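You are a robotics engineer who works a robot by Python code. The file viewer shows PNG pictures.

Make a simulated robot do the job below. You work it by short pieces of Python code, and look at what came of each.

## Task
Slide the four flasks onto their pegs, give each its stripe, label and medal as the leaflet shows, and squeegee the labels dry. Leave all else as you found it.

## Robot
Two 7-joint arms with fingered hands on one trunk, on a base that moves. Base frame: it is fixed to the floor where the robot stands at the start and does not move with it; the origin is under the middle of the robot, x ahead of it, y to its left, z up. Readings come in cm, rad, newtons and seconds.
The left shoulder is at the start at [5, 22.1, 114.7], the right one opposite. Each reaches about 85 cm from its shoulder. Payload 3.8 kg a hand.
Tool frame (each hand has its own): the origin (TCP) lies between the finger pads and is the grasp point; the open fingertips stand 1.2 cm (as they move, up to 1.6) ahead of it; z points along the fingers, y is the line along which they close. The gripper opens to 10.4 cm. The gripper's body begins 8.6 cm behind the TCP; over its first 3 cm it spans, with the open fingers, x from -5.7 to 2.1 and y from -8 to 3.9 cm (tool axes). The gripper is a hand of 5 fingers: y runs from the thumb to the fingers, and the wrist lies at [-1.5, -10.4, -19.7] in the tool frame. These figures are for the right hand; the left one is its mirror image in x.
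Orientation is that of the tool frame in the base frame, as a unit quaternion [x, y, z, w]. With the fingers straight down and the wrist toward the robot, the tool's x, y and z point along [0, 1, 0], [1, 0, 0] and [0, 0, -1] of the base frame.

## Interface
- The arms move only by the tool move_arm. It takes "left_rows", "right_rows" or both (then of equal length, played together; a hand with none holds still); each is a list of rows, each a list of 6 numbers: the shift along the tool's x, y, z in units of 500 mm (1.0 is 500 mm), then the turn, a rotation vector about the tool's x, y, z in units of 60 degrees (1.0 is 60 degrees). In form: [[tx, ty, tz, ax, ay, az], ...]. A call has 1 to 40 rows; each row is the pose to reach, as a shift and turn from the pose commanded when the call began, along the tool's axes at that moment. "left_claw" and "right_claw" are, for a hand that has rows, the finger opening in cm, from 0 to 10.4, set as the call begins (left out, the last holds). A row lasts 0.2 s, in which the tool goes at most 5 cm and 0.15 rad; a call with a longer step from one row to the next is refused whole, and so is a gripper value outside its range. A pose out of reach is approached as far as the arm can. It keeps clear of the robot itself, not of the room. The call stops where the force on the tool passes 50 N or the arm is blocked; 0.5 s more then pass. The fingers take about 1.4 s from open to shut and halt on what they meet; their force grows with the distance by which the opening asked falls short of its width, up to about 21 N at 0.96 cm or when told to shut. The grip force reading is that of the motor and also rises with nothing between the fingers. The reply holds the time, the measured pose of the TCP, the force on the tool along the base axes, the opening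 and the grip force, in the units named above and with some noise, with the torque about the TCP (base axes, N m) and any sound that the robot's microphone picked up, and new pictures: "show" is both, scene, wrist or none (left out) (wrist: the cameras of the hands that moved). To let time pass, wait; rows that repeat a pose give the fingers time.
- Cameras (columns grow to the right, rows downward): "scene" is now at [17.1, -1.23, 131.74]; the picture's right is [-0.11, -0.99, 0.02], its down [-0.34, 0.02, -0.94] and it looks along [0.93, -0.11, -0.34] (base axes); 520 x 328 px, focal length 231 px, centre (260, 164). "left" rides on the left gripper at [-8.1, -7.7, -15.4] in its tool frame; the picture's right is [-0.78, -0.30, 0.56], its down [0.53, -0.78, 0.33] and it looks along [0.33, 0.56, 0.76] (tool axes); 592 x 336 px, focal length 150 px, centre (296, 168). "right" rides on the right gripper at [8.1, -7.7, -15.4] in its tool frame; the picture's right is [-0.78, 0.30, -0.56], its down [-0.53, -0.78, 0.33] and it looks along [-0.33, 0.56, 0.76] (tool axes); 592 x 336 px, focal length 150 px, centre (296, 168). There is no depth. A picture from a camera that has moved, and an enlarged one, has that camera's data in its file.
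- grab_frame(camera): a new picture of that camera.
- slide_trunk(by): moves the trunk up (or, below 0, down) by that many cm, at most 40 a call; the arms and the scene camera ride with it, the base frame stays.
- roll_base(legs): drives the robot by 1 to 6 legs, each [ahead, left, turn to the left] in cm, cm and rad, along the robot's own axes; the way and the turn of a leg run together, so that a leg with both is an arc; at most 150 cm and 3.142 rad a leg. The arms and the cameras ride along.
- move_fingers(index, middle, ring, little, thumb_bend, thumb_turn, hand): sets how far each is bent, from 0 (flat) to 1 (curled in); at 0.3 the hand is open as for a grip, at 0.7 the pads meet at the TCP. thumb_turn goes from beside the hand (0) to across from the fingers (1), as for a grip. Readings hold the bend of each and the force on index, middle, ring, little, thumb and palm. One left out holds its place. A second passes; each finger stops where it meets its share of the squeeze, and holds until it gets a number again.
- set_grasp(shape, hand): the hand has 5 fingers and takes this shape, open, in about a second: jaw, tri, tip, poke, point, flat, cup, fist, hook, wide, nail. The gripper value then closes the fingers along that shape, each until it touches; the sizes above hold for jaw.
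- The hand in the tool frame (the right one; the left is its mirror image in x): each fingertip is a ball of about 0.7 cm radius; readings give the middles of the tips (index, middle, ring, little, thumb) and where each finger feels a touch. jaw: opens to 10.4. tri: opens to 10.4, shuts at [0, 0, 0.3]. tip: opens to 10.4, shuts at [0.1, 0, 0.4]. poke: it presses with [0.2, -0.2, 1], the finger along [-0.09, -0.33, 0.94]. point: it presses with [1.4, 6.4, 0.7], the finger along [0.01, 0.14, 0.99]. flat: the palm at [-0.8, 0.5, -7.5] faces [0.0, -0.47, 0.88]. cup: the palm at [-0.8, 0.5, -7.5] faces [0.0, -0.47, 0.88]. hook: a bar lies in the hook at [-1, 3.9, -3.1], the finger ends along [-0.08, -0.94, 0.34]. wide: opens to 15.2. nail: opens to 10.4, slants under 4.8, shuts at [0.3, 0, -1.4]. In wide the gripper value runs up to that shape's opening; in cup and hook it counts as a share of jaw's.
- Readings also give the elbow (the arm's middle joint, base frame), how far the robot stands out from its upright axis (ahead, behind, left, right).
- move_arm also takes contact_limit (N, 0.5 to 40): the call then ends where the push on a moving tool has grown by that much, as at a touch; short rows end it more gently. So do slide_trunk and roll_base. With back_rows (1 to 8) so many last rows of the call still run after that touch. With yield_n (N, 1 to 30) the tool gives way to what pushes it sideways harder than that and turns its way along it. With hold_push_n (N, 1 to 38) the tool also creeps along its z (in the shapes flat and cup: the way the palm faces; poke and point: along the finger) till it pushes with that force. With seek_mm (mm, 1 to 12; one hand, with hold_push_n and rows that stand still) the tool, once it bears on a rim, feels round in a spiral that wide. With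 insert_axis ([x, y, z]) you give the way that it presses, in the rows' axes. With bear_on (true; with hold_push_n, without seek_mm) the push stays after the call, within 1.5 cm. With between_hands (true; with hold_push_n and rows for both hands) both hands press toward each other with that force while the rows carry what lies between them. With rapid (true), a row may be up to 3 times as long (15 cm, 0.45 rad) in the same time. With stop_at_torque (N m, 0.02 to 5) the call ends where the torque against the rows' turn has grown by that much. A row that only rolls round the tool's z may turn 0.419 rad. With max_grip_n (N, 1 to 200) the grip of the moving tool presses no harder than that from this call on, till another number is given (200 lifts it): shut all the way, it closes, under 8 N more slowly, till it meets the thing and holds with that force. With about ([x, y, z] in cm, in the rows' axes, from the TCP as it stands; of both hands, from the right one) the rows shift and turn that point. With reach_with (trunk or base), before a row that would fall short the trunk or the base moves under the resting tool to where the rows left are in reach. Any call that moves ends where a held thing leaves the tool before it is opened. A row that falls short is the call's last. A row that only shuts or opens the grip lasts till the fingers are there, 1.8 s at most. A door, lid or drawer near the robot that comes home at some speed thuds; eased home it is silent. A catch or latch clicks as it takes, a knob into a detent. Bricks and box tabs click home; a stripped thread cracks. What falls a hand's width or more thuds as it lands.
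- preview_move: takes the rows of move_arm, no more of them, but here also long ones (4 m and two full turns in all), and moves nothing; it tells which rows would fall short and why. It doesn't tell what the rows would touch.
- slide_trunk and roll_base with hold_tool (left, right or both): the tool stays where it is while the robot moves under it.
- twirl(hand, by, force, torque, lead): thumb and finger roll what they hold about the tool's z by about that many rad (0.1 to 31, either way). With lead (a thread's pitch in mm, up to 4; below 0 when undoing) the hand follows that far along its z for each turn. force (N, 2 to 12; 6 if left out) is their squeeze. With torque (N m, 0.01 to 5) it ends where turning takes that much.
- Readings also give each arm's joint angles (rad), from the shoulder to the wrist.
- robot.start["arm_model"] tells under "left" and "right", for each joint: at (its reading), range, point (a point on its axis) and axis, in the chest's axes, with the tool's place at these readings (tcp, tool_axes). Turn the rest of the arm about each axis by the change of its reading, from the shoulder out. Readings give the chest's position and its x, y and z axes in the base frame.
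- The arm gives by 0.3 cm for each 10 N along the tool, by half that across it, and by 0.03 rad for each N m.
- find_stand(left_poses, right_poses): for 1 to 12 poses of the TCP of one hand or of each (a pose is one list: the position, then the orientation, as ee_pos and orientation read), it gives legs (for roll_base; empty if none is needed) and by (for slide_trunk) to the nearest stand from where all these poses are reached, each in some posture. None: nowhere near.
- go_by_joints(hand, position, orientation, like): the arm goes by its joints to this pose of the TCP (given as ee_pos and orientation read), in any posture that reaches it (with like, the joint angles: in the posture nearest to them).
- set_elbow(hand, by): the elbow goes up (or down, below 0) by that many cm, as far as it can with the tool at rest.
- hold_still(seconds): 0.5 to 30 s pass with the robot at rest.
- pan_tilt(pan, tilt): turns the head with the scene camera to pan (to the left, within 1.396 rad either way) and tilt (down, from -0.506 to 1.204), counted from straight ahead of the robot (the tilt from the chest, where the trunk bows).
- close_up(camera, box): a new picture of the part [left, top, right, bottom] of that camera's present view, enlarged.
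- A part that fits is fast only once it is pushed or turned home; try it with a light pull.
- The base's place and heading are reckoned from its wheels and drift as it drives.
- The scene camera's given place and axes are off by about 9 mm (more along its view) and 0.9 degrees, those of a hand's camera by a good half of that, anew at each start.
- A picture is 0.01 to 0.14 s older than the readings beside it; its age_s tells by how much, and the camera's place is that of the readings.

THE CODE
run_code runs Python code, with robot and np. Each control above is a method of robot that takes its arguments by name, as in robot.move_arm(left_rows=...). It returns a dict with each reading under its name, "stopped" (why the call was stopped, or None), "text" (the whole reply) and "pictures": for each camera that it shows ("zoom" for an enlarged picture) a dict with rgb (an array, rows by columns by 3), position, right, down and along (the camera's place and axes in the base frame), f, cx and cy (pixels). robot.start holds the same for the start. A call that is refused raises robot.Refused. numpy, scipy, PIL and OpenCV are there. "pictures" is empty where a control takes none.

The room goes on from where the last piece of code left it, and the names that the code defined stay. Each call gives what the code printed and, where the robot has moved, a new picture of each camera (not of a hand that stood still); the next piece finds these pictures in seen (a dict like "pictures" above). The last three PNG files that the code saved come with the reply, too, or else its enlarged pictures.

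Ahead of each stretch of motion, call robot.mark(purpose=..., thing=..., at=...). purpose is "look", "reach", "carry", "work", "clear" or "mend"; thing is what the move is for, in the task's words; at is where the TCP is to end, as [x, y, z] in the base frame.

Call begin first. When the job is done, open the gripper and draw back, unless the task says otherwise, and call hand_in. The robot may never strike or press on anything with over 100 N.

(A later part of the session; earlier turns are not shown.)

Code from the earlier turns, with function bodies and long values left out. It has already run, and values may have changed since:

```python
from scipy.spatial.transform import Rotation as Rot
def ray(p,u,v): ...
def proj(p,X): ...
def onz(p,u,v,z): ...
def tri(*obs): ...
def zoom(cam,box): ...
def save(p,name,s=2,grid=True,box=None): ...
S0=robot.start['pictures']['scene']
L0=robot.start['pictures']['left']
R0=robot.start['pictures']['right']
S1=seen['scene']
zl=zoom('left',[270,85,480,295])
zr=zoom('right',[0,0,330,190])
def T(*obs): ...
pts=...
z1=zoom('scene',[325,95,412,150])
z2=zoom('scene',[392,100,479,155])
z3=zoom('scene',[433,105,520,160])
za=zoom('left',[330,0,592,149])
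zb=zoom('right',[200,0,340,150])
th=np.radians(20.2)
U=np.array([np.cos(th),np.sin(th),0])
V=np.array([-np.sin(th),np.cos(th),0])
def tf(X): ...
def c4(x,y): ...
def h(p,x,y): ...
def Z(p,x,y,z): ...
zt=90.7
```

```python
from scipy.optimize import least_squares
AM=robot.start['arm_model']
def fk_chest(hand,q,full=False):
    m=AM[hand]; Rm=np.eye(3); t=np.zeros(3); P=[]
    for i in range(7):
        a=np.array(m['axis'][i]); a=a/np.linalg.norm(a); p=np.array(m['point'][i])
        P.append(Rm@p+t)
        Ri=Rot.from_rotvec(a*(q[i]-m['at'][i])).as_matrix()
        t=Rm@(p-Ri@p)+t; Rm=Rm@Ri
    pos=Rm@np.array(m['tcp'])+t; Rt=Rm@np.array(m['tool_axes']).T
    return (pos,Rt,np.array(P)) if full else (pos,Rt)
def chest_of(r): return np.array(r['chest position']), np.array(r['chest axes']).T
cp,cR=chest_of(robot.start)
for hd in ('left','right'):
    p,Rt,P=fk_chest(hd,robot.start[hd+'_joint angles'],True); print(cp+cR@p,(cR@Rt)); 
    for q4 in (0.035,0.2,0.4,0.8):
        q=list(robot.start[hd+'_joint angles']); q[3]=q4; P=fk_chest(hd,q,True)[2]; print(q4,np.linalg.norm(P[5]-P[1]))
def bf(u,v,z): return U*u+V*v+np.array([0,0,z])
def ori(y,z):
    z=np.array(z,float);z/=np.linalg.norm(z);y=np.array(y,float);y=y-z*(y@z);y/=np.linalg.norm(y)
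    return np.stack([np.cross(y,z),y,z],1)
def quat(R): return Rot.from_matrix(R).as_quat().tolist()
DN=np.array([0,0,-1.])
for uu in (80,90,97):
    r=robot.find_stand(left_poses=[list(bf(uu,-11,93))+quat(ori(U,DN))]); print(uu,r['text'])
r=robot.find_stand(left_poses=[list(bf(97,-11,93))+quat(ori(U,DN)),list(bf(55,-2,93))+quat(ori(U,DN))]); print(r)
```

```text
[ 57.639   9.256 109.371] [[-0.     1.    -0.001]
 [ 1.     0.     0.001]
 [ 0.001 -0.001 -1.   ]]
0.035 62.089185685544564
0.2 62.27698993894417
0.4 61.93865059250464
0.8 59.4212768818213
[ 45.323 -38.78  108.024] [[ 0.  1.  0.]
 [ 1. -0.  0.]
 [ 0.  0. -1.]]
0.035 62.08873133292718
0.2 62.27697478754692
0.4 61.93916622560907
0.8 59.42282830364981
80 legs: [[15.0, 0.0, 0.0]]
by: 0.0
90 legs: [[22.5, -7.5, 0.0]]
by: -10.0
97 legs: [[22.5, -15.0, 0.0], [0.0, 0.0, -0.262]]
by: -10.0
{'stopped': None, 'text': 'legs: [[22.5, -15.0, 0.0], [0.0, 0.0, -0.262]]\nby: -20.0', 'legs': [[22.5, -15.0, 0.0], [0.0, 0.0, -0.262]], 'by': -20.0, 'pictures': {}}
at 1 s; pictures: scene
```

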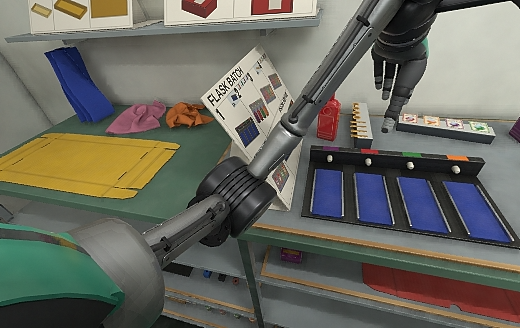

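```python
st=robot.start
def pose(hand,r=None):
    r=r or st
    return np.array(r[hand+'_ee_pos']), Rot.from_quat(r[hand+'_orientation']).as_matrix()
def row_from(p0,R0,p,R):
    return list(R0.T@(np.array(p)-p0)/50)+list(Rot.from_matrix(R0.T@R).as_rotvec()/np.radians(60))
p0,Rr0=pose('left')
for x in (70,76,80,84,88,92,96,100):
    r=robot.preview_move(left_rows=[row_from(p0,Rr0,[x,22,93],Rr0)]); print(x,r['text'])
```

```text
70 every row is in reach
left fingertips at the last pose, as now bent (base frame): [[75.8, 21.5, 92.7], [75.9, 23.2, 92.6], [76.0, 24.9, 93.0], [75.7, 26.4, 94.9], [64.1, 22.1, 92.8]]
76 every row is in reach
left fingertips at the last pose, as now bent (base frame): [[81.8, 21.5, 92.7], [81.9, 23.2, 92.6], [82.0, 24.9, 93.0], [81.7, 26.4, 94.9], [70.1, 22.1, 92.8]]
80 left hand would fall short: row 1 (row 1: the arm is stretched; short by 3.0 cm and 0.0 rad; the last pose is in reach with the trunk moved by -10.0 cm; with reach_with the robot looks for a place from which the rows are in reach)
left fingertips at the last pose, as now bent (base frame): [[85.8, 21.5, 92.7], [85.9, 23.2, 92.6], [86.0, 24.9, 93.0], [85.7, 26.4, 94.9], [74.1, 22.1, 92.8]]
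84 left hand would fall short: row 1 (row 1: the arm is stretched; short by 8.1 cm and 0.0 rad; no clear posture reaches the last pose from here; it does with the base 10.0 cm ahead and 0.0 to the left and the trunk moved by -15.0; with reach_with the robot looks for a place from which the rows are in reach)
left fingertips at the last pose, as now bent (base frame): [[89.8, 21.5, 92.7], [89.9, 23.2, 92.6], [90.0, 24.9, 93.0], [89.7, 26.4, 94.9], [78.1, 22.1, 92.8]]
88 left hand would fall short: row 1 (row 1: the arm is stretched; short by 12.7 cm and 0.0 rad; no clear posture reaches the last pose from here; it does with the base 20.0 cm ahead and 0.0 to the left; with reach_with the robot looks for a place from which the rows are in reach)
left fingertips at the last pose, as now bent (base frame): [[93.8, 21.5, 92.7], [93.9, 23.2, 92.6], [94.0, 24.9, 93.0], [93.7, 26.4, 94.9], [82.1, 22.1, 92.8]]
92 left hand would fall short: row 1 (row 1: the arm is stretched; short by 17.2 cm and 0.0 rad; no clear posture reaches the last pose from here; it does with the base 20.0 cm ahead and 0.0 to the left; with reach_with the robot looks for a place from which the rows are in reach)
left fingertips at the last pose, as now bent (base frame): [[97.8, 21.5, 92.7], [97.9, 23.2, 92.6], [98.0, 24.9, 93.0], [97.7, 26.4, 94.9], [86.1, 22.1, 92.8]]
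96 left hand would fall short: row 1 (row 1: the arm is stretched; short by 21.3 cm and 0.0 rad; no clear posture reaches the last pose from here; it does with the base 20.0 cm ahead and 0.0 to the left and the trunk moved by -15.0; with reach_with the robot looks for a place from which the rows are in reach)
left fingertips at the last pose, as now bent (base frame): [[101.8, 21.5, 92.7], [101.9, 23.2, 92.6], [102.0, 24.9, 93.0], [101.7, 26.4, 94.9], [90.1, 22.1, 92.8]]
100 left hand would fall short: row 1 (row 1: the arm is stretched; short by 25.5 cm and 0.0 rad; no clear posture reaches the last pose from here; it does with the base 30.0 cm ahead and 0.0 to the left; with reach_with the robot looks for a place from which the rows are in reach)
left fingertips at the last pose, as now bent (base frame): [[105.8, 21.5, 92.7], [105.9, 23.2, 92.6], [106.0, 24.9, 93.0], [105.7, 26.4, 94.9], [94.1, 22.1, 92.8]]
at 1 s; pictures: scene
```

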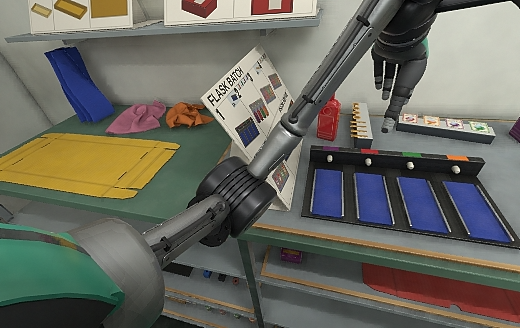

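```python
a=zoom('scene',[215,85,302,140]); b=zoom('scene',[225,50,312,105]); c=zoom('left',[180,230,279,286])
save(a,'a.png');save(b,'b.png');save(c,'c.png')
```

```text
at 1 s; pictures: a.png, b.png, c.png
```

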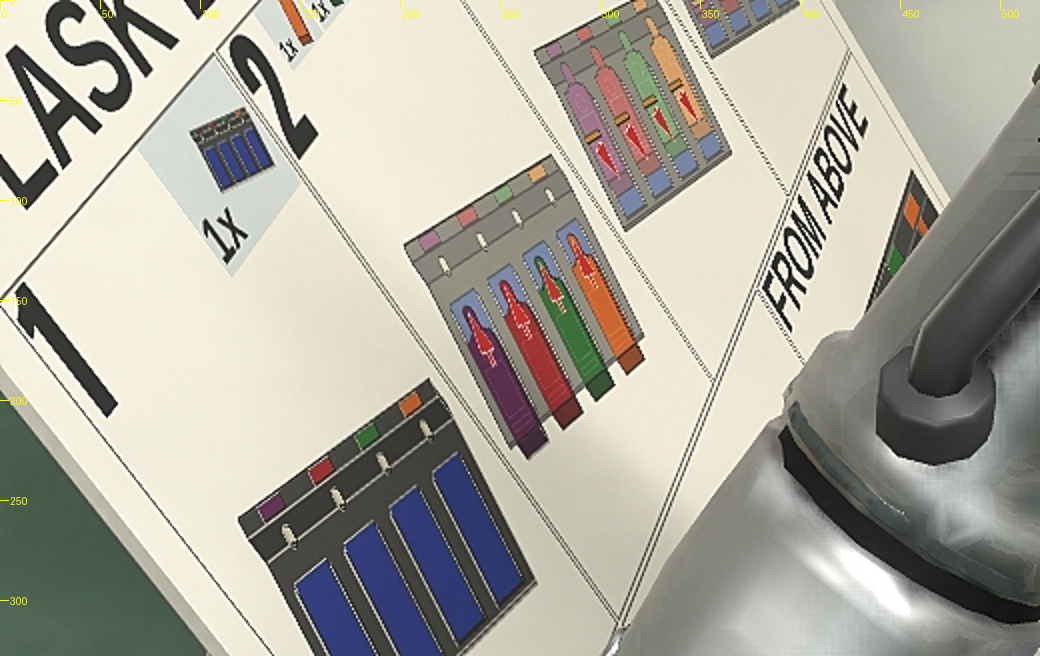

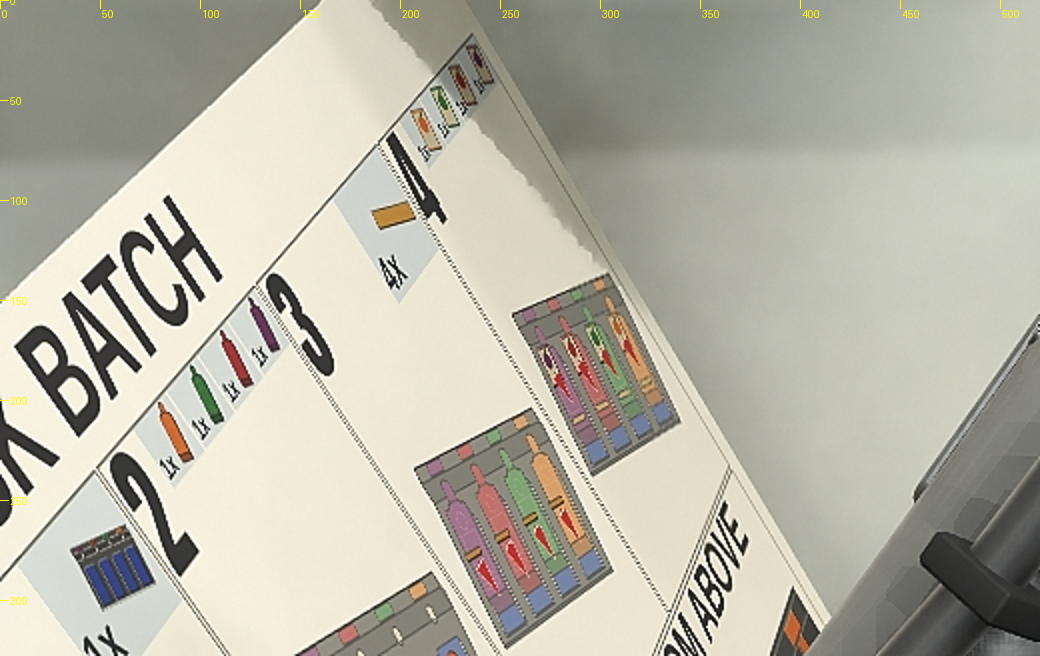

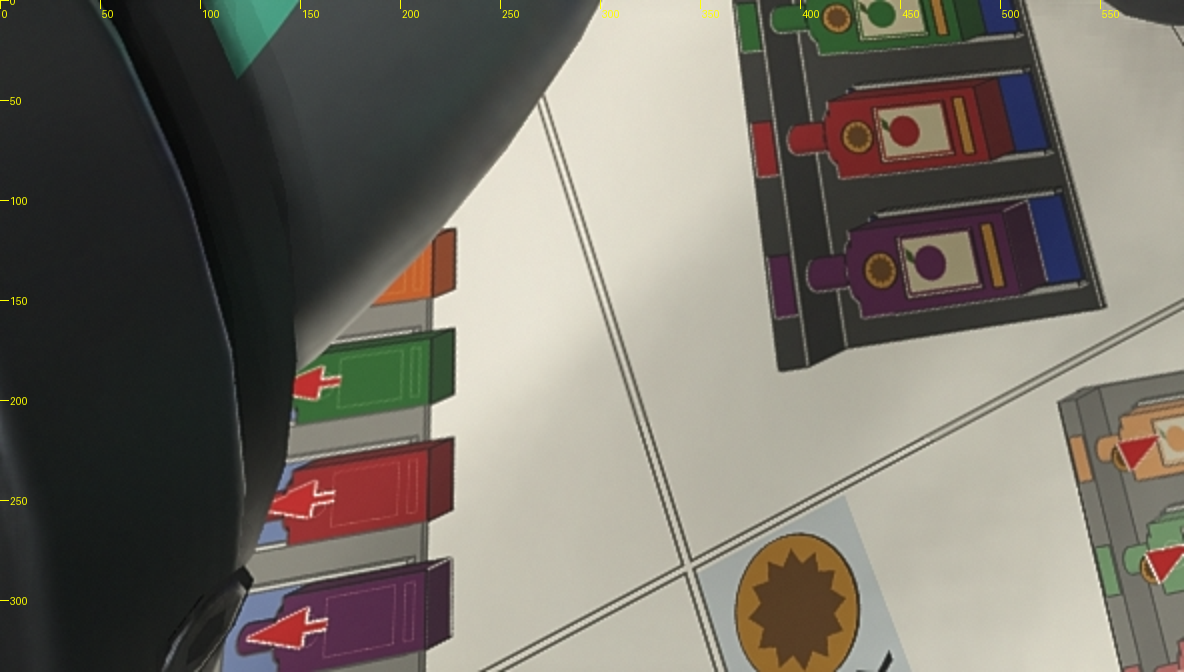

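```python
zt=86.4
def seg(p,a,b,z=zt):
    A=Z(p,*a,z);B=Z(p,*b,z);d=B-A
    return A,B,np.linalg.norm(d).round(2),np.degrees(np.arctan2(d[1],d[0])).round(1)
print('green front',seg(za,(740,490),(985,458)), 'side',seg(za,(727,442),(738,488)))
print('green front R',seg(zb,(397,577),(441,651)),'side',seg(zb,(441,651),(487,643)))
print('orange front',seg(za,(360,260),(452,275)),'side',seg(za,(455,275),(500,232)))
print('purple front',seg(za,(95,242),(158,245)),'side',seg(za,(160,245),(182,214)))
print('squeegee',Z(za,276,234,zt),Z(za,358,203,zt),Z(za,276,210,88),Z(za,279,163,88),Z(za,360,128,88),Z(zb,680,396,87))
zq=zoom('scene',[290,90,377,145])
save(zq,'a.png')
print('leaflet near bottom',*[tf(tri((S1,289,210),(L0,318,292))[0])])
for q in [(202,97),(258,45),(289,210),(304,148)]:
    o,d=ray(S1,*q); print(q,[tf(o+d*t) for t in (50,60,70,80,90)])
save(S0,'b.png',s=4,box=[0,130,160,328]); save(S1,'c.png',s=4,box=[170,20,350,230])
```

```text
green front (array([ 51.276, -44.586,  86.4  ]), array([ 46.554, -47.724,  86.4  ]), np.float64(5.67), np.float64(-146.4)) side (array([ 52.798, -46.55 ,  86.4  ]), array([ 51.375, -44.652,  86.4  ]), np.float64(2.37), np.float64(126.9))
green front R (array([ 50.303, -44.058,  86.4  ]), array([ 46.327, -47.24 ,  86.4  ]), np.float64(5.09), np.float64(-141.3)) side (array([ 46.327, -47.24 ,  86.4  ]), array([ 47.824, -49.752,  86.4  ]), np.float64(2.92), np.float64(-59.2))
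orange front (array([ 73.165, -53.757,  86.4  ]), array([ 67.829, -53.272,  86.4  ]), np.float64(5.36), np.float64(174.8)) side (array([ 67.689, -53.287,  86.4  ]), array([ 67.321, -56.075,  86.4  ]), np.float64(2.81), np.float64(-97.5))
purple front (array([ 93.67 , -53.556,  86.4  ]), array([ 87.781, -53.718,  86.4  ]), np.float64(5.89), np.float64(-178.4)) side (array([ 87.614, -53.731,  86.4  ]), array([ 87.828, -56.374,  86.4  ]), np.float64(2.65), np.float64(-85.4))
squeegee [ 79.6   -55.178  86.4  ] [ 76.017 -57.65   86.4  ] [ 79.54  -55.269  88.   ] [ 81.929 -58.764  88.   ] [ 78.417 -61.206  88.   ] [ 78.259 -62.46   87.   ]
leaflet near bottom [50.802  5.865 86.996]
(202, 97) [array([ 56.083,  23.861, 111.227]), array([ 64.2  ,  28.567, 107.768]), array([ 72.317,  33.273, 104.31 ]), array([ 80.434,  37.98 , 100.851]), array([88.551, 42.686, 97.392])]
(258, 45) [array([ 62.879,  13.172, 119.032]), array([ 72.355,  15.74 , 117.134]), array([ 81.831,  18.309, 115.236]), array([ 91.308,  20.877, 113.339]), array([100.784,  23.446, 111.441])]
(289, 210) [array([47.493,  5.022, 90.386]), array([53.892,  5.961, 82.759]), array([60.291,  6.9  , 75.132]), array([66.691,  7.838, 67.505]), array([73.09 ,  8.777, 59.878])]
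(304, 148) [array([ 56.588,   3.124, 100.17 ]), array([64.806,  3.683, 94.5  ]), array([73.024,  4.242, 88.829]), array([81.242,  4.801, 83.159]), array([89.46 ,  5.36 , 77.489])]
at 1 s; pictures: a.png, b.png, c.png
```

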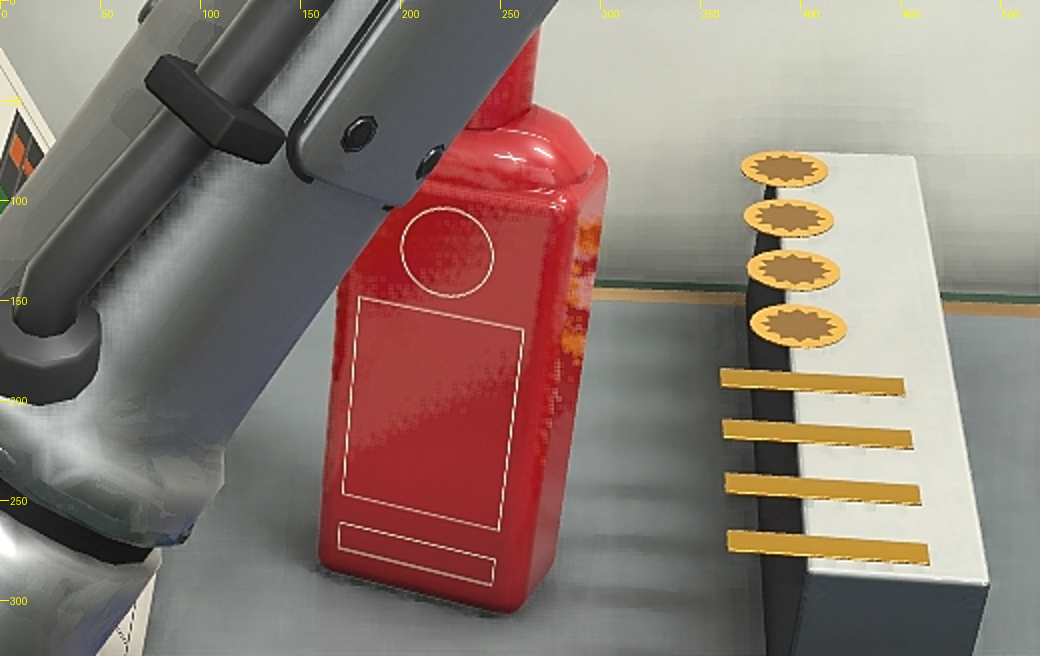

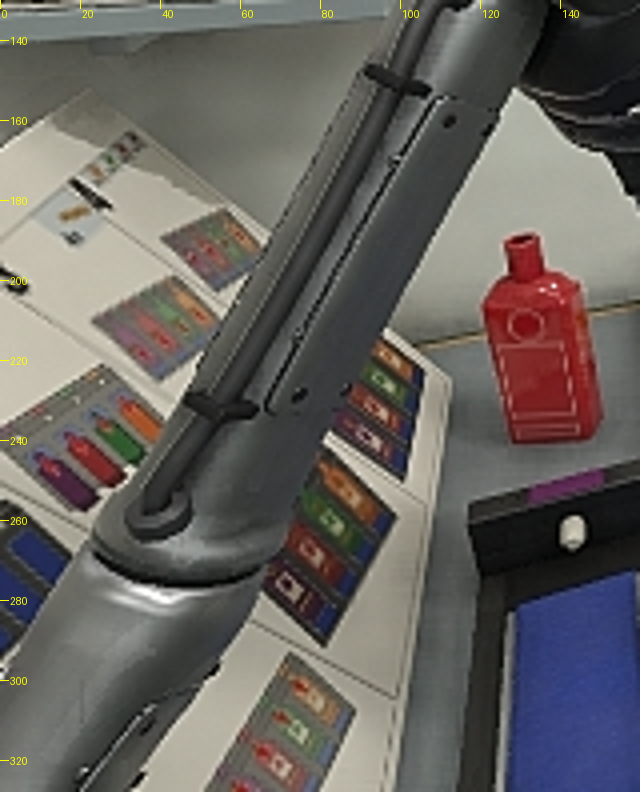

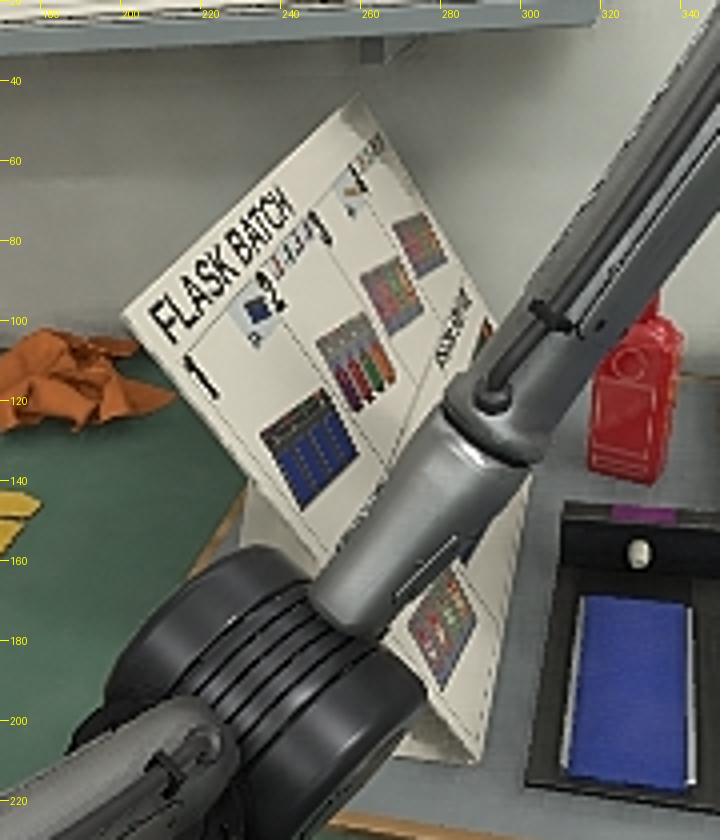

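```python
zz=zoom('right',[0,100,400,336])
X,e=tri(c4(1249,627),h(zz,838,255)); print('shelf1 mat corner',tf(X),e)
X1=tf(X)
for q in [(951,240),(845,266),(768,296),(722,313),(718,307),(180,252),(160,252)]:
    o,d=ray(zz,q[0]/2,q[1]/2); o=tf(o); d=tf(d)
    print(q,[ (o+d*(z-o[2])/d[2]).round(1).tolist() for z in (86,66,45,25,15)])
print('base')
zb2=zoom('left',[380,250,592,336])
for q in [(80,355),(380,449),(430,513),(345,620),(60,372),(250,402),(380,490)]:
    print(q,[onz(zz,q[0]/2,q[1]/2,z).round(1).tolist() for z in (8,15,25)])
save(zb2,'a.png'); save(zoom('scene',[200,200,420,328]),'b.png')
```

```text
shelf1 mat corner [ 44.699 -81.115  62.838] [0.61, 0.61]
(951, 240) [[42.5, -84.0, 86.0], [52.0, -106.6, 66.0], [61.9, -130.3, 45.0], [71.4, -153.0, 25.0], [76.1, -164.3, 15.0]]
(845, 266) [[36.4, -66.9, 86.0], [42.6, -80.4, 66.0], [49.1, -94.6, 45.0], [55.4, -108.1, 25.0], [58.5, -114.9, 15.0]]
(768, 296) [[32.3, -58.3, 86.0], [36.2, -67.2, 66.0], [40.4, -76.5, 45.0], [44.4, -85.4, 25.0], [46.4, -89.9, 15.0]]
(722, 313) [[30.3, -54.1, 86.0], [33.3, -60.8, 66.0], [36.4, -67.8, 45.0], [39.4, -74.4, 25.0], [40.8, -77.8, 15.0]]
(718, 307) [[30.8, -53.7, 86.0], [34.0, -60.1, 66.0], [37.4, -66.9, 45.0], [40.6, -73.4, 25.0], [42.2, -76.6, 15.0]]
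(180, 252) [[30.8, -24.9, 86.0], [34.0, -15.9, 66.0], [37.4, -6.5, 45.0], [40.6, 2.5, 25.0], [42.2, 7.0, 15.0]]
(160, 252) [[30.7, -24.3, 86.0], [33.9, -15.0, 66.0], [37.2, -5.2, 45.0], [40.3, 4.1, 25.0], [41.9, 8.7, 15.0]]
base
(80, 355) [[21.5, 21.5, 8.0], [22.5, 18.4, 15.0], [23.9, 13.9, 25.0]]
(380, 449) [[20.9, -16.8, 8.0], [21.9, -17.6, 15.0], [23.4, -18.8, 25.0]]
(430, 513) [[14.7, -29.4, 8.0], [16.1, -29.5, 15.0], [18.1, -29.6, 25.0]]
(345, 620) [[0.5, -28.2, 8.0], [2.7, -28.3, 15.0], [5.9, -28.5, 25.0]]
(60, 372) [[19.2, 21.4, 8.0], [20.3, 18.2, 15.0], [21.9, 13.7, 25.0]]
(250, 402) [[21.9, 2.2, 8.0], [22.9, 0.2, 15.0], [24.3, -2.6, 25.0]]
(380, 490) [[15.9, -20.8, 8.0], [17.2, -21.4, 15.0], [19.1, -22.2, 25.0]]
at 1 s; pictures: a.png, b.png
```

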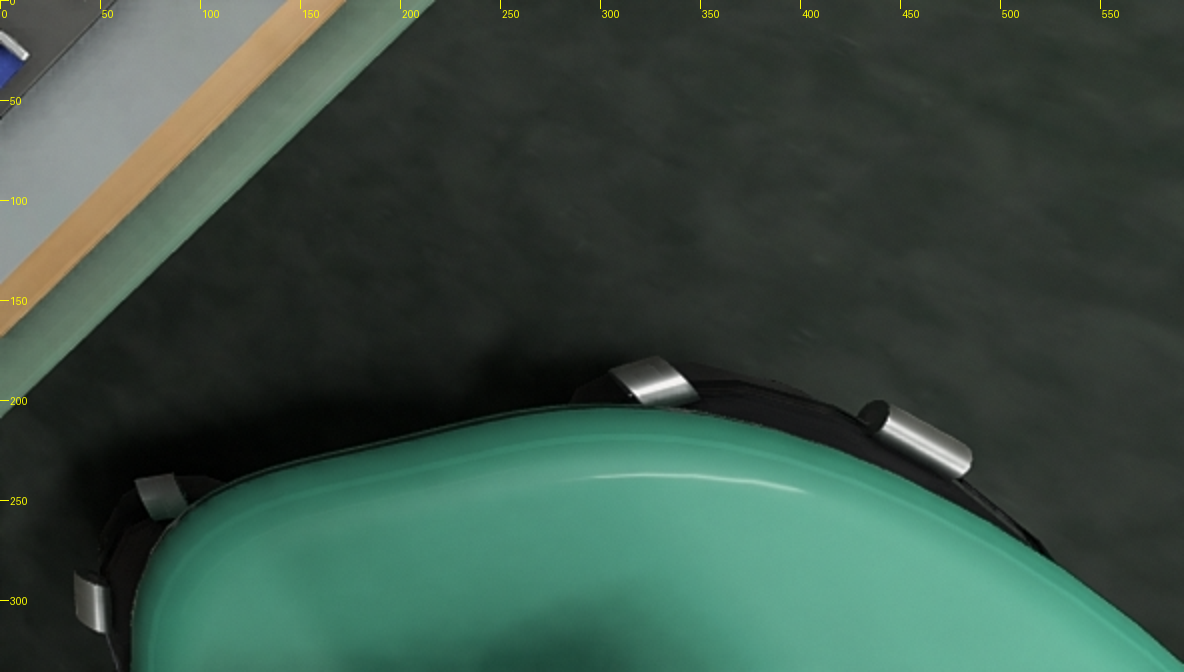

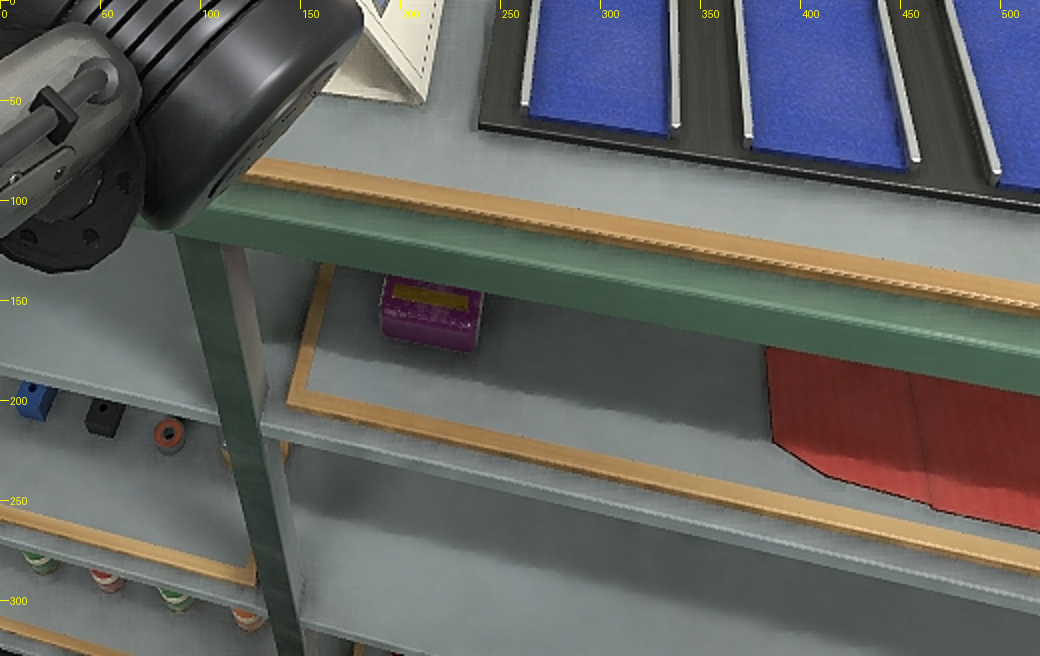

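```python
for q in [(225,335),(385,255),(405,336),(378,262)]:
    print(q,[onz(R0,*q,z).round(1).tolist() for z in (0,45,86)])
robot.mark(purpose="look", thing="room for the base", at=[57.7,9.3,109.4])
r=robot.pan_tilt(pan=-1.1,tilt=0.8); S2=r['pictures']['scene']; save(S2,'a.png')
```

```text
(225, 335) [[-1.8, -80.3, 0.0], [12.6, -62.2, 45.0], [25.7, -45.6, 86.0]]
(385, 255) [[93.5, -249.1, 0.0], [73.2, -169.5, 45.0], [54.6, -96.8, 86.0]]
(405, 336) [[21.2, -283.9, 0.0], [27.2, -191.5, 45.0], [32.7, -107.4, 86.0]]
(378, 262) [[80.8, -233.4, 0.0], [65.1, -159.5, 45.0], [50.7, -92.1, 86.0]]
at 4 s; pictures: scene, a.png
```

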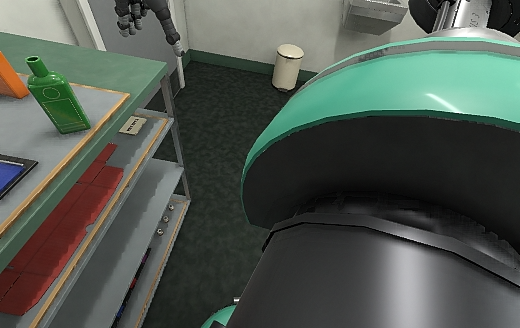

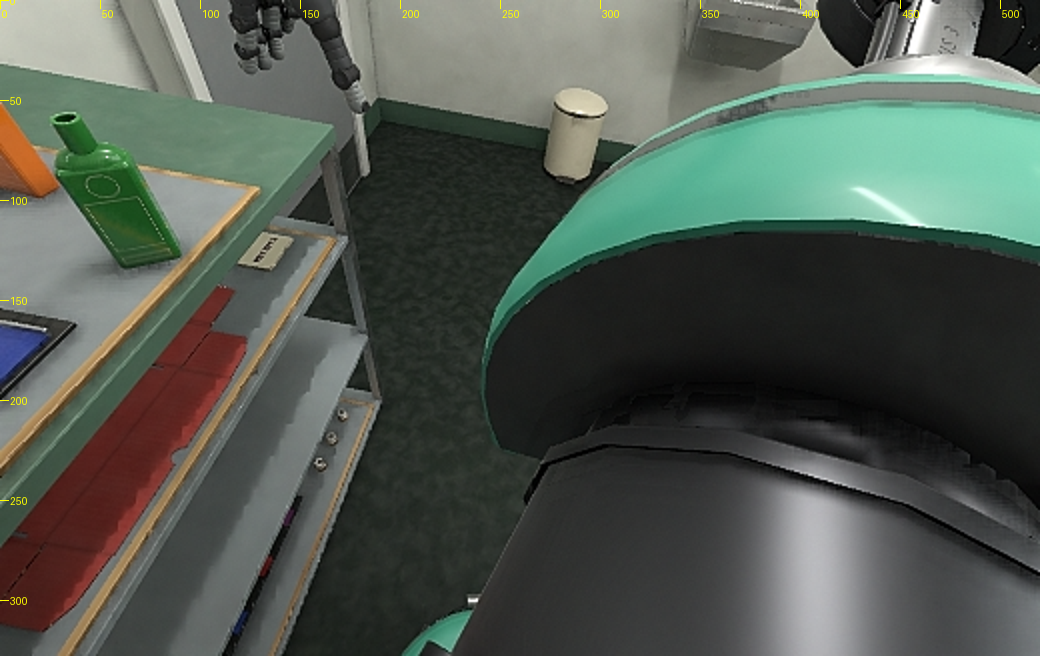

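```python
save(zoom('right',[170,280,269,336]),'a.png',s=1)
for z in (0,20,45,70):
    X=onz(R0,225,335,z); print(z,X,proj(S2,X))
LIM={hd:np.array(AM[hd]['range']) for hd in AM}
def chest_at(x,y,hdg,cp0=np.array([1.06,-0.1,115.18]),bow=0.141):
    Rz=Rot.from_euler('z',hdg).as_matrix()
    return np.array([x,y,0])+Rz@cp0, Rz@Rot.from_euler('y',bow).as_matrix()
def ik(hand,chest,p,R,q0,w=0.02):
    cp,cR=chest; pc=cR.T@(np.array(p)-cp); Rc=cR.T@R
    lo,hi=LIM[hand].T; q0=np.clip(q0,lo+1e-3,hi-1e-3)
    def f(q):
        pp,RR=fk_chest(hand,q)
        return np.concatenate([pp-pc,20*Rot.from_matrix(Rc.T@RR).as_rotvec(),w*(q-q0)])
    s=least_squares(f,q0,bounds=(lo,hi),xtol=1e-5,ftol=1e-5,max_nfev=60)
    return s.x,np.linalg.norm(s.fun[:6])
def swivel_set(hand,chest,p,R,n=14,seed=0):
    rng=np.random.default_rng(seed); lo,hi=LIM[hand].T; out=[]
    for i in range(n):
        q0=lo+(hi-lo)*(0.15+0.7*rng.random(7))
        q,e=ik(hand,chest,p,R,q0)
        if e<0.1:
            P=fk_chest(hand,q,True)[2]; el=chest[0]+chest[1]@P[3]
            out.append((float(np.min(np.minimum(q-lo,hi-q))),q,el))
    out.sort(key=lambda t:-t[0]); return out
import time;t=time.time()
ch=chest_at(*bf(13,-25,0)[:2],0)
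for m,q,el in swivel_set('left',ch,bf(58,-12,92),ori(V,DN)): print(round(m,2),q,tf(el))
print(time.time()-t)
```

```text
0 [ -1.829 -80.305   0.   ] [305.436 231.358]
20 [  4.568 -72.239  20.   ] [299.447 221.81 ]
45 [ 12.565 -62.157  45.   ] [288.667 204.626]
70 [ 20.562 -52.075  70.   ] [270.915 176.327]
0.0 [-0.555  2.561  0.479  2.129 -1.248  1.484 -0.193] [ 47.452   1.632 132.281]
0.0 [-0.552  2.566  0.475  2.129  1.897 -1.479  2.946] [ 47.404   1.543 132.379]
0.0 [ 1.971  0.988 -1.944  2.129 -1.603  2.007 -0.116] [ 50.107   9.175 118.31 ]
1.4037659168243408
at 4 s; pictures: a.png
```

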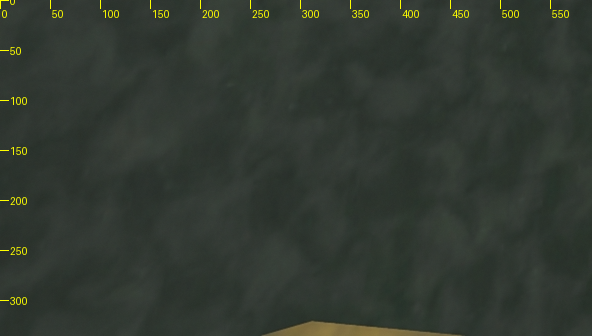

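```python
def axes_at(hand,q):
    m=AM[hand]; Rm=np.eye(3); t=np.zeros(3); P=[];A=[]
    for i in range(7):
        a=np.array(m['axis'][i]); a=a/np.linalg.norm(a); p=np.array(m['point'][i])
        P.append(Rm@p+t);A.append(Rm@a)
        Ri=Rot.from_rotvec(a*(q[i]-m['at'][i])).as_matrix()
        t=Rm@(p-Ri@p)+t; Rm=Rm@Ri
    return np.array(P),np.array(A)
for hd in AM:
    P,A=axes_at(hd,np.zeros(7)); print(P,A,fk_chest(hd,np.zeros(7)))
```

```text
[[  3.97   15.22    0.02 ]
 [  3.971  22.12    0.02 ]
 [  3.977  22.119  -8.741]
 [  6.942  22.118 -29.18 ]
 [  3.989  22.116 -39.676]
 [  3.999  22.106 -61.976]
 [  4.007  22.107 -67.477]] [[ 0. -1.  0.]
 [ 1.  0.  0.]
 [-0.  0.  1.]
 [-0. -1.  0.]
 [-0.  0.  1.]
 [-0. -1.  0.]
 [-0.  0.  1.]] (array([  0.481,  20.604, -84.019]), array([[ 0.   ,  0.799, -0.601],
       [ 1.   , -0.   , -0.   ],
       [-0.   , -0.601, -0.799]]))
[[  3.97  -15.2     0.02 ]
 [  3.97  -22.1     0.02 ]
 [  3.976 -22.106  -8.74 ]
 [  6.947 -22.105 -29.18 ]
 [  3.996 -22.106 -39.677]
 [  4.007 -22.109 -61.974]
 [  4.012 -22.11  -67.476]] [[ 0. -1.  0.]
 [-1.  0. -0.]
 [ 0. -0. -1.]
 [-0. -1.  0.]
 [ 0. -0. -1.]
 [ 0. -1.  0.]
 [ 0.  0. -1.]] (array([  0.492, -20.61 , -84.016]), array([[-0.   ,  0.799, -0.601],
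       [ 1.   ,  0.   , -0.   ],
       [ 0.   , -0.601, -0.799]]))
at 4 s; pictures: none, as the robot has not moved
```

```python
ZC={}
for hd in AM:
    P,A=axes_at(hd,np.zeros(7)); p,R=fk_chest(hd,np.zeros(7))
    ZC[hd]=dict(S=P[1],E=P[3],W=P[5],R=R,wt=R.T@(P[5]-p),sg=1 if hd=='left' else -1)
def Ry(a): c,s=np.cos(a),np.sin(a); return np.array([[c,0,s],[0,1,0],[-s,0,c]])
def wrap(a): return (a+np.pi)%(2*np.pi)-np.pi
PHI=np.radians(np.arange(-180,180,5))
def ik_all(hand,chest,p,R,phis=PHI):
    """returns q[n,4,7], margin[n,4], elbow[n,3] (base)"""
    c=ZC[hand]; cp,cR=chest; pc=cR.T@(np.array(p)-cp); Rc=cR.T@R
    W=pc+Rc@c['wt']; d=W-c['S']; D=np.linalg.norm(d)
    a=c['E']-c['S']; b=c['W']-c['E']; la,lb=np.linalg.norm(a),np.linalg.norm(b)
    cs=(D*D-la*la-lb*lb)/(2*la*lb)
    if abs(cs)>1: return None
    off=np.arccos(a@b/la/lb); q4=np.arccos(cs)+off
    R4=Ry(-q4); d0=a+R4@b; n0=d0/np.linalg.norm(d0); e0=a-n0*(a@n0); e0/=np.linalg.norm(e0)
    F0=np.stack([n0,e0,np.cross(n0,e0)],1)
    n=d/D; r1=np.array([0,0,-1.])-n*(-n[2]); r1/=np.linalg.norm(r1); r2=np.cross(n,r1)*c['sg']
    e=np.cos(phis)[:,None]*r1+np.sin(phis)[:,None]*r2
    F=np.stack([np.tile(n,(len(phis),1)),e,np.cross(n,e)],2)
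    Rs=F@F0.T
    el=cp+(c['S']+Rs@a)@cR.T
    import warnings
    with warnings.catch_warnings():
        warnings.simplefilter('ignore')
        es=Rot.from_matrix(Rs).as_euler('YXZ')
        Rw=np.transpose(Rs@R4,(0,2,1))@Rc@c['R'].T
        ew=Rot.from_matrix(Rw).as_euler('ZYZ')
    sg=c['sg']; Q=np.zeros((len(phis),4,7)); k=0
    for s in (es, np.stack([es[:,0]+np.pi,np.pi-es[:,1],es[:,2]+np.pi],1)):
        for w in (ew, np.stack([ew[:,0]+np.pi,-ew[:,1],ew[:,2]+np.pi],1)):
            Q[:,k]=wrap(np.stack([-s[:,0],sg*s[:,1],sg*s[:,2],np.full(len(phis),q4),sg*w[:,0],-w[:,1],sg*w[:,2]],1)); k+=1
    lo,hi=LIM[hand].T
    mg=np.minimum(Q-lo,hi-Q).min(2)
    return Q,mg,el
def best(hand,chest,p,R,zmin=98):
    s=ik_all(hand,chest,p,R)
    if s is None: return None
    Q,mg,el=s; mg=np.where((el[:,2]>zmin)[:,None],mg,-9)
    i,k=np.unravel_index(np.argmax(mg),mg.shape); return round(mg[i,k],2),int(np.degrees(PHI[i]).round()),k,Q[i,k].round(2),tf(el[i]).round()
for hd in AM:
    p,R=pose(hd); b=best(hd,chest_of(st),p,R); print(b); pp,RR=fk_chest(hd,b[3]); print(cp+cR@pp,p)
ch=chest_at(*bf(13,-25,0)[:2],0); print(best('left',ch,bf(58,-12,92),ori(V,DN)))
```

```text
(np.float64(0.71), 110, np.int64(0), array([ 2.26,  0.62, -1.84,  1.67,  1.45, -1.25,  1.08]), array([ 38.,  25., 127.]))
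[ 57.75    9.08  109.553] [ 57.69   9.3  109.44]
(np.float64(0.46), 60, np.int64(0), array([ 0.41,  1.36,  0.25,  2.06,  1.33, -1.55,  0.42]), array([ -9., -51., 110.]))
[ 45.287 -38.623 107.916] [ 45.37 -38.57 107.94]
(np.float64(0.25), 120, np.int64(3), array([-0.78,  2.31,  0.76,  2.13, -1.43,  1.75, -0.13]), array([ 49.,   6., 126.]))
at 4 s; pictures: none, as the robot has not moved
```

```python
UP=np.array([0,0,1.])
FL={'green':(49.7,-47.3,np.radians(125)),'orange':(70.3,-55,np.radians(84)),'purple':(90.5,-55.2,np.radians(92)),'red':(82.5,-1.3,np.radians(155))}
BED={'purple':-2.5,'red':-12,'green':-21.5,'orange':-31}
def flask_poses(n,hand,al,sgn=1):
    u,v,a=FL[n]; nn=U*np.cos(a)+V*np.sin(a); al=np.radians(al)
    s=(1 if hand=='left' else -1)*sgn
    return (bf(u,v,94.5),ori(s*np.cross(UP,-nn),-nn*np.cos(al)-UP*np.sin(al))),(bf(57,BED[n],91),ori(s*V,-UP*np.cos(al)-U*np.sin(al)))
def mgn(b): return -9 if b is None else float(b[0])
for hdg,u0 in ((0,13),(20.2,17),(-15,11)):
  for v0 in (-10,-20,-30,-40,-50):
    ch=chest_at(*bf(u0,v0,0)[:2],np.radians(hdg))
    s=f'{hdg} {v0}: '
    for n in FL:
        for hand in ('left','right'):
            a,b=flask_poses(n,hand,20)
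            s+=f' {n[0]}{hand[0].upper()} {mgn(best(hand,ch,*a)):.2f}/{mgn(best(hand,ch,*b)):.2f}'
    print(s)
```

```text
0 -10:  gL 0.12/0.20 gR 0.09/0.10 oL 0.34/-9.00 oR -9.00/0.26 pL -9.00/0.22 pR -9.00/-9.00 rL 0.21/0.25 rR -9.00/-0.17
0 -20:  gL 0.18/0.24 gR 0.13/-0.19 oL 0.72/0.19 oR -9.00/0.09 pL -9.00/0.25 pR -9.00/-9.00 rL 0.39/0.22 rR -9.00/-9.00
0 -30:  gL 0.21/0.23 gR -0.05/-9.00 oL 0.85/0.24 oR -9.00/-0.23 pL 0.45/0.33 pR -9.00/-9.00 rL 0.48/0.26 rR -9.00/-9.00
0 -40:  gL -0.08/0.27 gR -0.26/-9.00 oL 0.65/0.22 oR -9.00/-9.00 pL 0.89/0.39 pR -9.00/-9.00 rL 0.60/0.33 rR -9.00/-9.00
0 -50:  gL -0.28/0.34 gR -0.54/-9.00 oL 0.56/0.27 oR -9.00/-9.00 pL 1.04/0.48 pR -9.00/-9.00 rL 0.79/0.40 rR -9.00/-9.00
20.2 -10:  gL -0.16/-0.07 gR -0.01/0.28 oL -9.00/-9.00 oR -9.00/0.23 pL -9.00/0.29 pR -9.00/0.05 rL 0.25/0.20 rR -9.00/0.29
20.2 -20:  gL 0.11/0.21 gR 0.06/0.27 oL 0.25/-0.05 oR -9.00/0.27 pL -9.00/0.26 pR -9.00/-9.00 rL 0.29/0.29 rR -9.00/0.04
20.2 -30:  gL 0.12/0.28 gR 0.15/0.04 oL 0.61/0.21 oR -9.00/0.26 pL -9.00/0.18 pR -9.00/-9.00 rL 0.37/0.26 rR -9.00/-9.00
20.2 -40:  gL 0.03/0.26 gR -0.01/-9.00 oL 0.83/0.28 oR -9.00/0.02 pL 0.27/0.28 pR -9.00/-9.00 rL 0.59/0.18 rR -9.00/-9.00
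20.2 -50:  gL -0.19/0.19 gR -0.24/-9.00 oL 0.71/0.26 oR -9.00/-9.00 pL 0.62/0.39 pR -9.00/-9.00 rL 0.97/0.29 rR -9.00/-9.00
-15 -10:  gL 0.23/0.20 gR 0.15/-9.00 oL 0.72/0.12 oR -9.00/-0.08 pL -9.00/0.29 pR -9.00/-9.00 rL 0.44/0.18 rR -9.00/-9.00
-15 -20:  gL 0.23/0.19 gR -0.00/-9.00 oL 0.89/0.21 oR -9.00/-9.00 pL -9.00/0.35 pR -9.00/-9.00 rL 0.42/0.29 rR -9.00/-9.00
-15 -30:  gL 0.08/0.29 gR -0.20/-9.00 oL 0.67/0.19 oR -9.00/-9.00 pL 0.91/0.37 pR -9.00/-9.00 rL 0.50/0.36 rR -9.00/-9.00
-15 -40:  gL -0.18/0.36 gR -0.39/-9.00 oL 0.51/0.29 oR -9.00/-9.00 pL 1.14/0.44 pR -9.00/-9.00 rL 0.61/0.37 rR -9.00/-9.00
-15 -50:  gL -0.34/0.37 gR -9.00/-9.00 oL 0.46/0.36 oR -9.00/-9.00 pL 1.18/0.62 pR -9.00/-9.00 rL 0.80/0.45 rR -9.00/-9.00
at 4 s; pictures: none, as the robot has not moved
```

```python
print('R wheel fwd',tri(h(zz,380,457),h(zb2,652,380),h(S2,473,601)))
print('R wheel mid',tri(h(zz,420,515),h(zb2,915,440)))
print('L wheel fwd',tri(h(zz,80,365),h(zb2,160,495)))
for n,a,b in [('top',(951,240),(334,128)),('s1',(845,266),(348,238)),('s2',(768,296),(366,335)),('s3',(722,313),(380,402))]:
    X,e=tri(h(zz,*a),h(S2,*b)); print(n,tf(X),e)
# table back edge / wall
print([Z(z1,*q,86.4) for q in [(180,228),(600,238),(700,243)]])
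print([Z(zb,*q,86.4) for q in [(712,263),(835,352),(600,185)]])
print([Z(zl,*q,86.4) for q in [(270,140),(340,50)]])
print([tf(onz(*c4(*q),86.4)) for q in [(868,141),(600,183),(1360,405)]])
print(tf(tri(h(zb,835,352),c4(868,141))[0]))
```

```text
R wheel fwd (array([ 18.922, -21.218,  10.277]), [3.64, 4.12, 7.6])
R wheel mid (array([ 14.54 , -28.41 ,   7.826]), [0.48, 0.48])
L wheel fwd (array([20.945, 19.657,  9.769]), [0.23, 0.23])
top [ 43.323 -85.926  84.296] [0.02, 0.02]
s1 [ 43.72  -83.437  61.786] [0.26, 0.26]
s2 [ 43.279 -82.706  30.994] [0.06, 0.06]
s3 [ 43.853 -84.309  -4.745] [0.1, 0.1]
[array([100.976,  -6.844,  86.4  ]), array([101.293, -19.318,  86.4  ]), array([101.187, -22.149,  86.4  ])]
[array([101.91 , -66.111,  86.4  ]), array([102.003, -84.01 ,  86.4  ]), array([101.369, -53.021,  86.4  ])]
[array([102.908, -15.418,  86.4  ]), array([102.64 , -30.191,  86.4  ])]
[array([ 99.496, -82.899,  86.4  ]), array([102.522, -46.638,  86.4  ]), array([ 42.428, -82.939,  86.4  ])]
[ 99.054 -82.412  87.233]
at 4 s; pictures: none, as the robot has not moved
```

```python
def feas(hand,ch,p,R,mm=0.05):
    s=ik_all(hand,ch,p,R)
    if s is None: return 'out of reach'
    Q,mg,el=s; out=[]
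    for k in range(4):
        ok=np.where(mg[:,k]>mm)[0]
        if len(ok):
            runs=np.split(ok,np.where(np.diff(ok)>1)[0]+1)
            for r in runs:
                i=r[np.argmax(mg[r,k])]
                out.append(f'k{k} [{np.degrees(PHI[r[0]]):.0f},{np.degrees(PHI[r[-1]]):.0f}] best {mg[i,k]:.2f}@{np.degrees(PHI[i]):.0f} q={Q[i,k].round(1)} el={tf(el[i]).round()}')
    return '\n     '.join(out)
print('now',feas('left',chest_of(st),*pose('left')))
print('green from start',feas('left',chest_of(st),*flask_poses('green','left',20)[0]))
ch=chest_at(*bf(12,-32,0)[:2],0)
for n in FL:
    a,b=flask_poses(n,'left',20)
    print(n,'pick',feas('left',ch,*a)); print(n,'place',feas('left',ch,*b))
```

```text
now k0 [40,145] best 0.71@110 q=[ 2.3  0.6 -1.8  1.7  1.5 -1.3  1.1] el=[ 38.  25. 127.]
     k1 [40,145] best 0.71@110 q=[ 2.3  0.6 -1.8  1.7 -1.7  1.3 -2.1] el=[ 38.  25. 127.]
     k2 [100,105] best 0.07@100 q=[-1.   2.5  1.5  1.7  1.3 -1.4  1.1] el=[ 39.  25. 124.]
     k3 [100,105] best 0.07@100 q=[-1.   2.5  1.5  1.7 -1.8  1.4 -2.1] el=[ 39.  25. 124.]
green from start 
green pick k0 [-40,65] best 0.16@-30 q=[-0.5 -0.2 -0.8  2.4 -1.2 -0.8  2. ] el=[  8. -15.  90.]
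     k0 [130,160] best 0.16@140 q=[ 2.1 -0.1 -2.3  2.4  0.6 -1.8 -2.2] el=[ 48. -27. 125.]
     k1 [-40,65] best 0.16@-30 q=[-0.5 -0.2 -0.8  2.4  1.9  0.8 -1.2] el=[  8. -15.  90.]
     k1 [130,160] best 0.16@140 q=[ 2.1 -0.1 -2.3  2.4 -2.5  1.8  0.9] el=[ 48. -27. 125.]
green place k0 [115,130] best 0.19@125 q=[ 2.2  0.7 -2.4  1.8  2.  -1.8  2.7] el=[ 51.  -5. 125.]
     k1 [115,130] best 0.19@125 q=[ 2.2  0.7 -2.4  1.8 -1.2  1.8 -0.5] el=[ 51.  -5. 125.]
     k2 [115,125] best 0.14@120 q=[-1.   2.4  0.9  1.8  1.9 -1.8  2.7] el=[ 51.  -4. 124.]
     k3 [115,125] best 0.14@120 q=[-1.   2.4  0.9  1.8 -1.2  1.8 -0.4] el=[ 51.  -4. 124.]
orange pick k0 [-20,90] best 0.84@45 q=[ 0.7  0.5 -0.7  1.7  0.6 -0.5  1.5] el=[44. -8. 94.]
     k0 [110,135] best 0.33@115 q=[ 1.8  0.6 -2.2  1.7 -0.5 -0.4 -2.7] el=[ 53.  -8. 116.]
     k1 [-20,70] best 0.39@30 q=[ 0.6  0.3 -0.5  1.7 -2.5  0.6 -1.9] el=[ 41. -11.  91.]
     k1 [105,135] best 0.27@120 q=[ 1.9  0.6 -2.2  1.7  2.6  0.4  0.6] el=[ 53.  -9. 118.]
orange place k0 [115,145] best 0.22@130 q=[ 2.1  0.4 -2.3  1.6  2.1 -1.8  2.7] el=[ 52. -14. 125.]
     k1 [115,145] best 0.22@130 q=[ 2.1  0.4 -2.3  1.6 -1.   1.8 -0.4] el=[ 52. -14. 125.]
purple pick k0 [-140,85] best 0.43@20 q=[ 1.2  0.  -0.4  0.5  1.3 -0.4  0.3] el=[ 50. -22. 104.]
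     k0 [110,140] best 0.41@120 q=[ 1.6  0.2 -2.1  0.5 -2.5 -0.3 -0.5] el=[ 52. -21. 110.]
     k1 [-140,-110] best 0.18@-135 q=[ 1.6 -0.2  2.4  0.5  2.5  0.6  2.6] el=[ 50. -27. 111.]
     k1 [-10,70] best 0.19@35 q=[ 1.3  0.1 -0.6  0.5 -1.6  0.4 -2.8] el=[ 50. -22. 104.]
     k1 [100,140] best 0.39@120 q=[ 1.6  0.2 -2.1  0.5  0.7  0.3  2.6] el=[ 52. -21. 110.]
purple place k1 [-145,-145] best 0.05@-145 q=[ 2.4 -0.3  2.5  2.   0.   0.8 -1.7] el=[ 43. -28. 132.]
     k2 [105,145] best 0.34@130 q=[-0.3  2.2  0.   2.   1.8 -1.6  2.4] el=[ 42.   5. 129.]
     k3 [105,145] best 0.34@130 q=[-0.3  2.2  0.   2.  -1.4  1.6 -0.8] el=[ 42.   5. 129.]
red pick k0 [-150,-110] best 0.23@-135 q=[ 2.  -0.1  2.3  1.9  0.1 -1.  -1. ] el=[ 50. -24. 122.]
     k0 [-50,80] best 0.60@5 q=[ 0.2  0.2  0.5  1.9  0.  -0.8  1.5] el=[31. -7. 87.]
     k2 [105,160] best 0.49@130 q=[-0.4  2.  -0.2  1.9 -0.1 -0.9 -2.5] el=[ 41.   9. 124.]
red place k0 [110,115] best 0.11@115 q=[ 2.3  1.  -2.5  2.   1.8 -1.9  2.6] el=[ 47.   4. 123.]
     k1 [110,115] best 0.11@115 q=[ 2.3  1.  -2.5  2.  -1.4  1.9 -0.6] el=[ 47.   4. 123.]
     k2 [110,140] best 0.27@125 q=[-0.7  2.3  0.5  2.   1.9 -1.7  2.6] el=[ 47.   1. 127.]
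     k3 [110,140] best 0.27@125 q=[-0.7  2.3  0.5  2.  -1.3  1.7 -0.6] el=[ 47.   1. 127.]
at 4 s; pictures: none, as the robot has not moved
```

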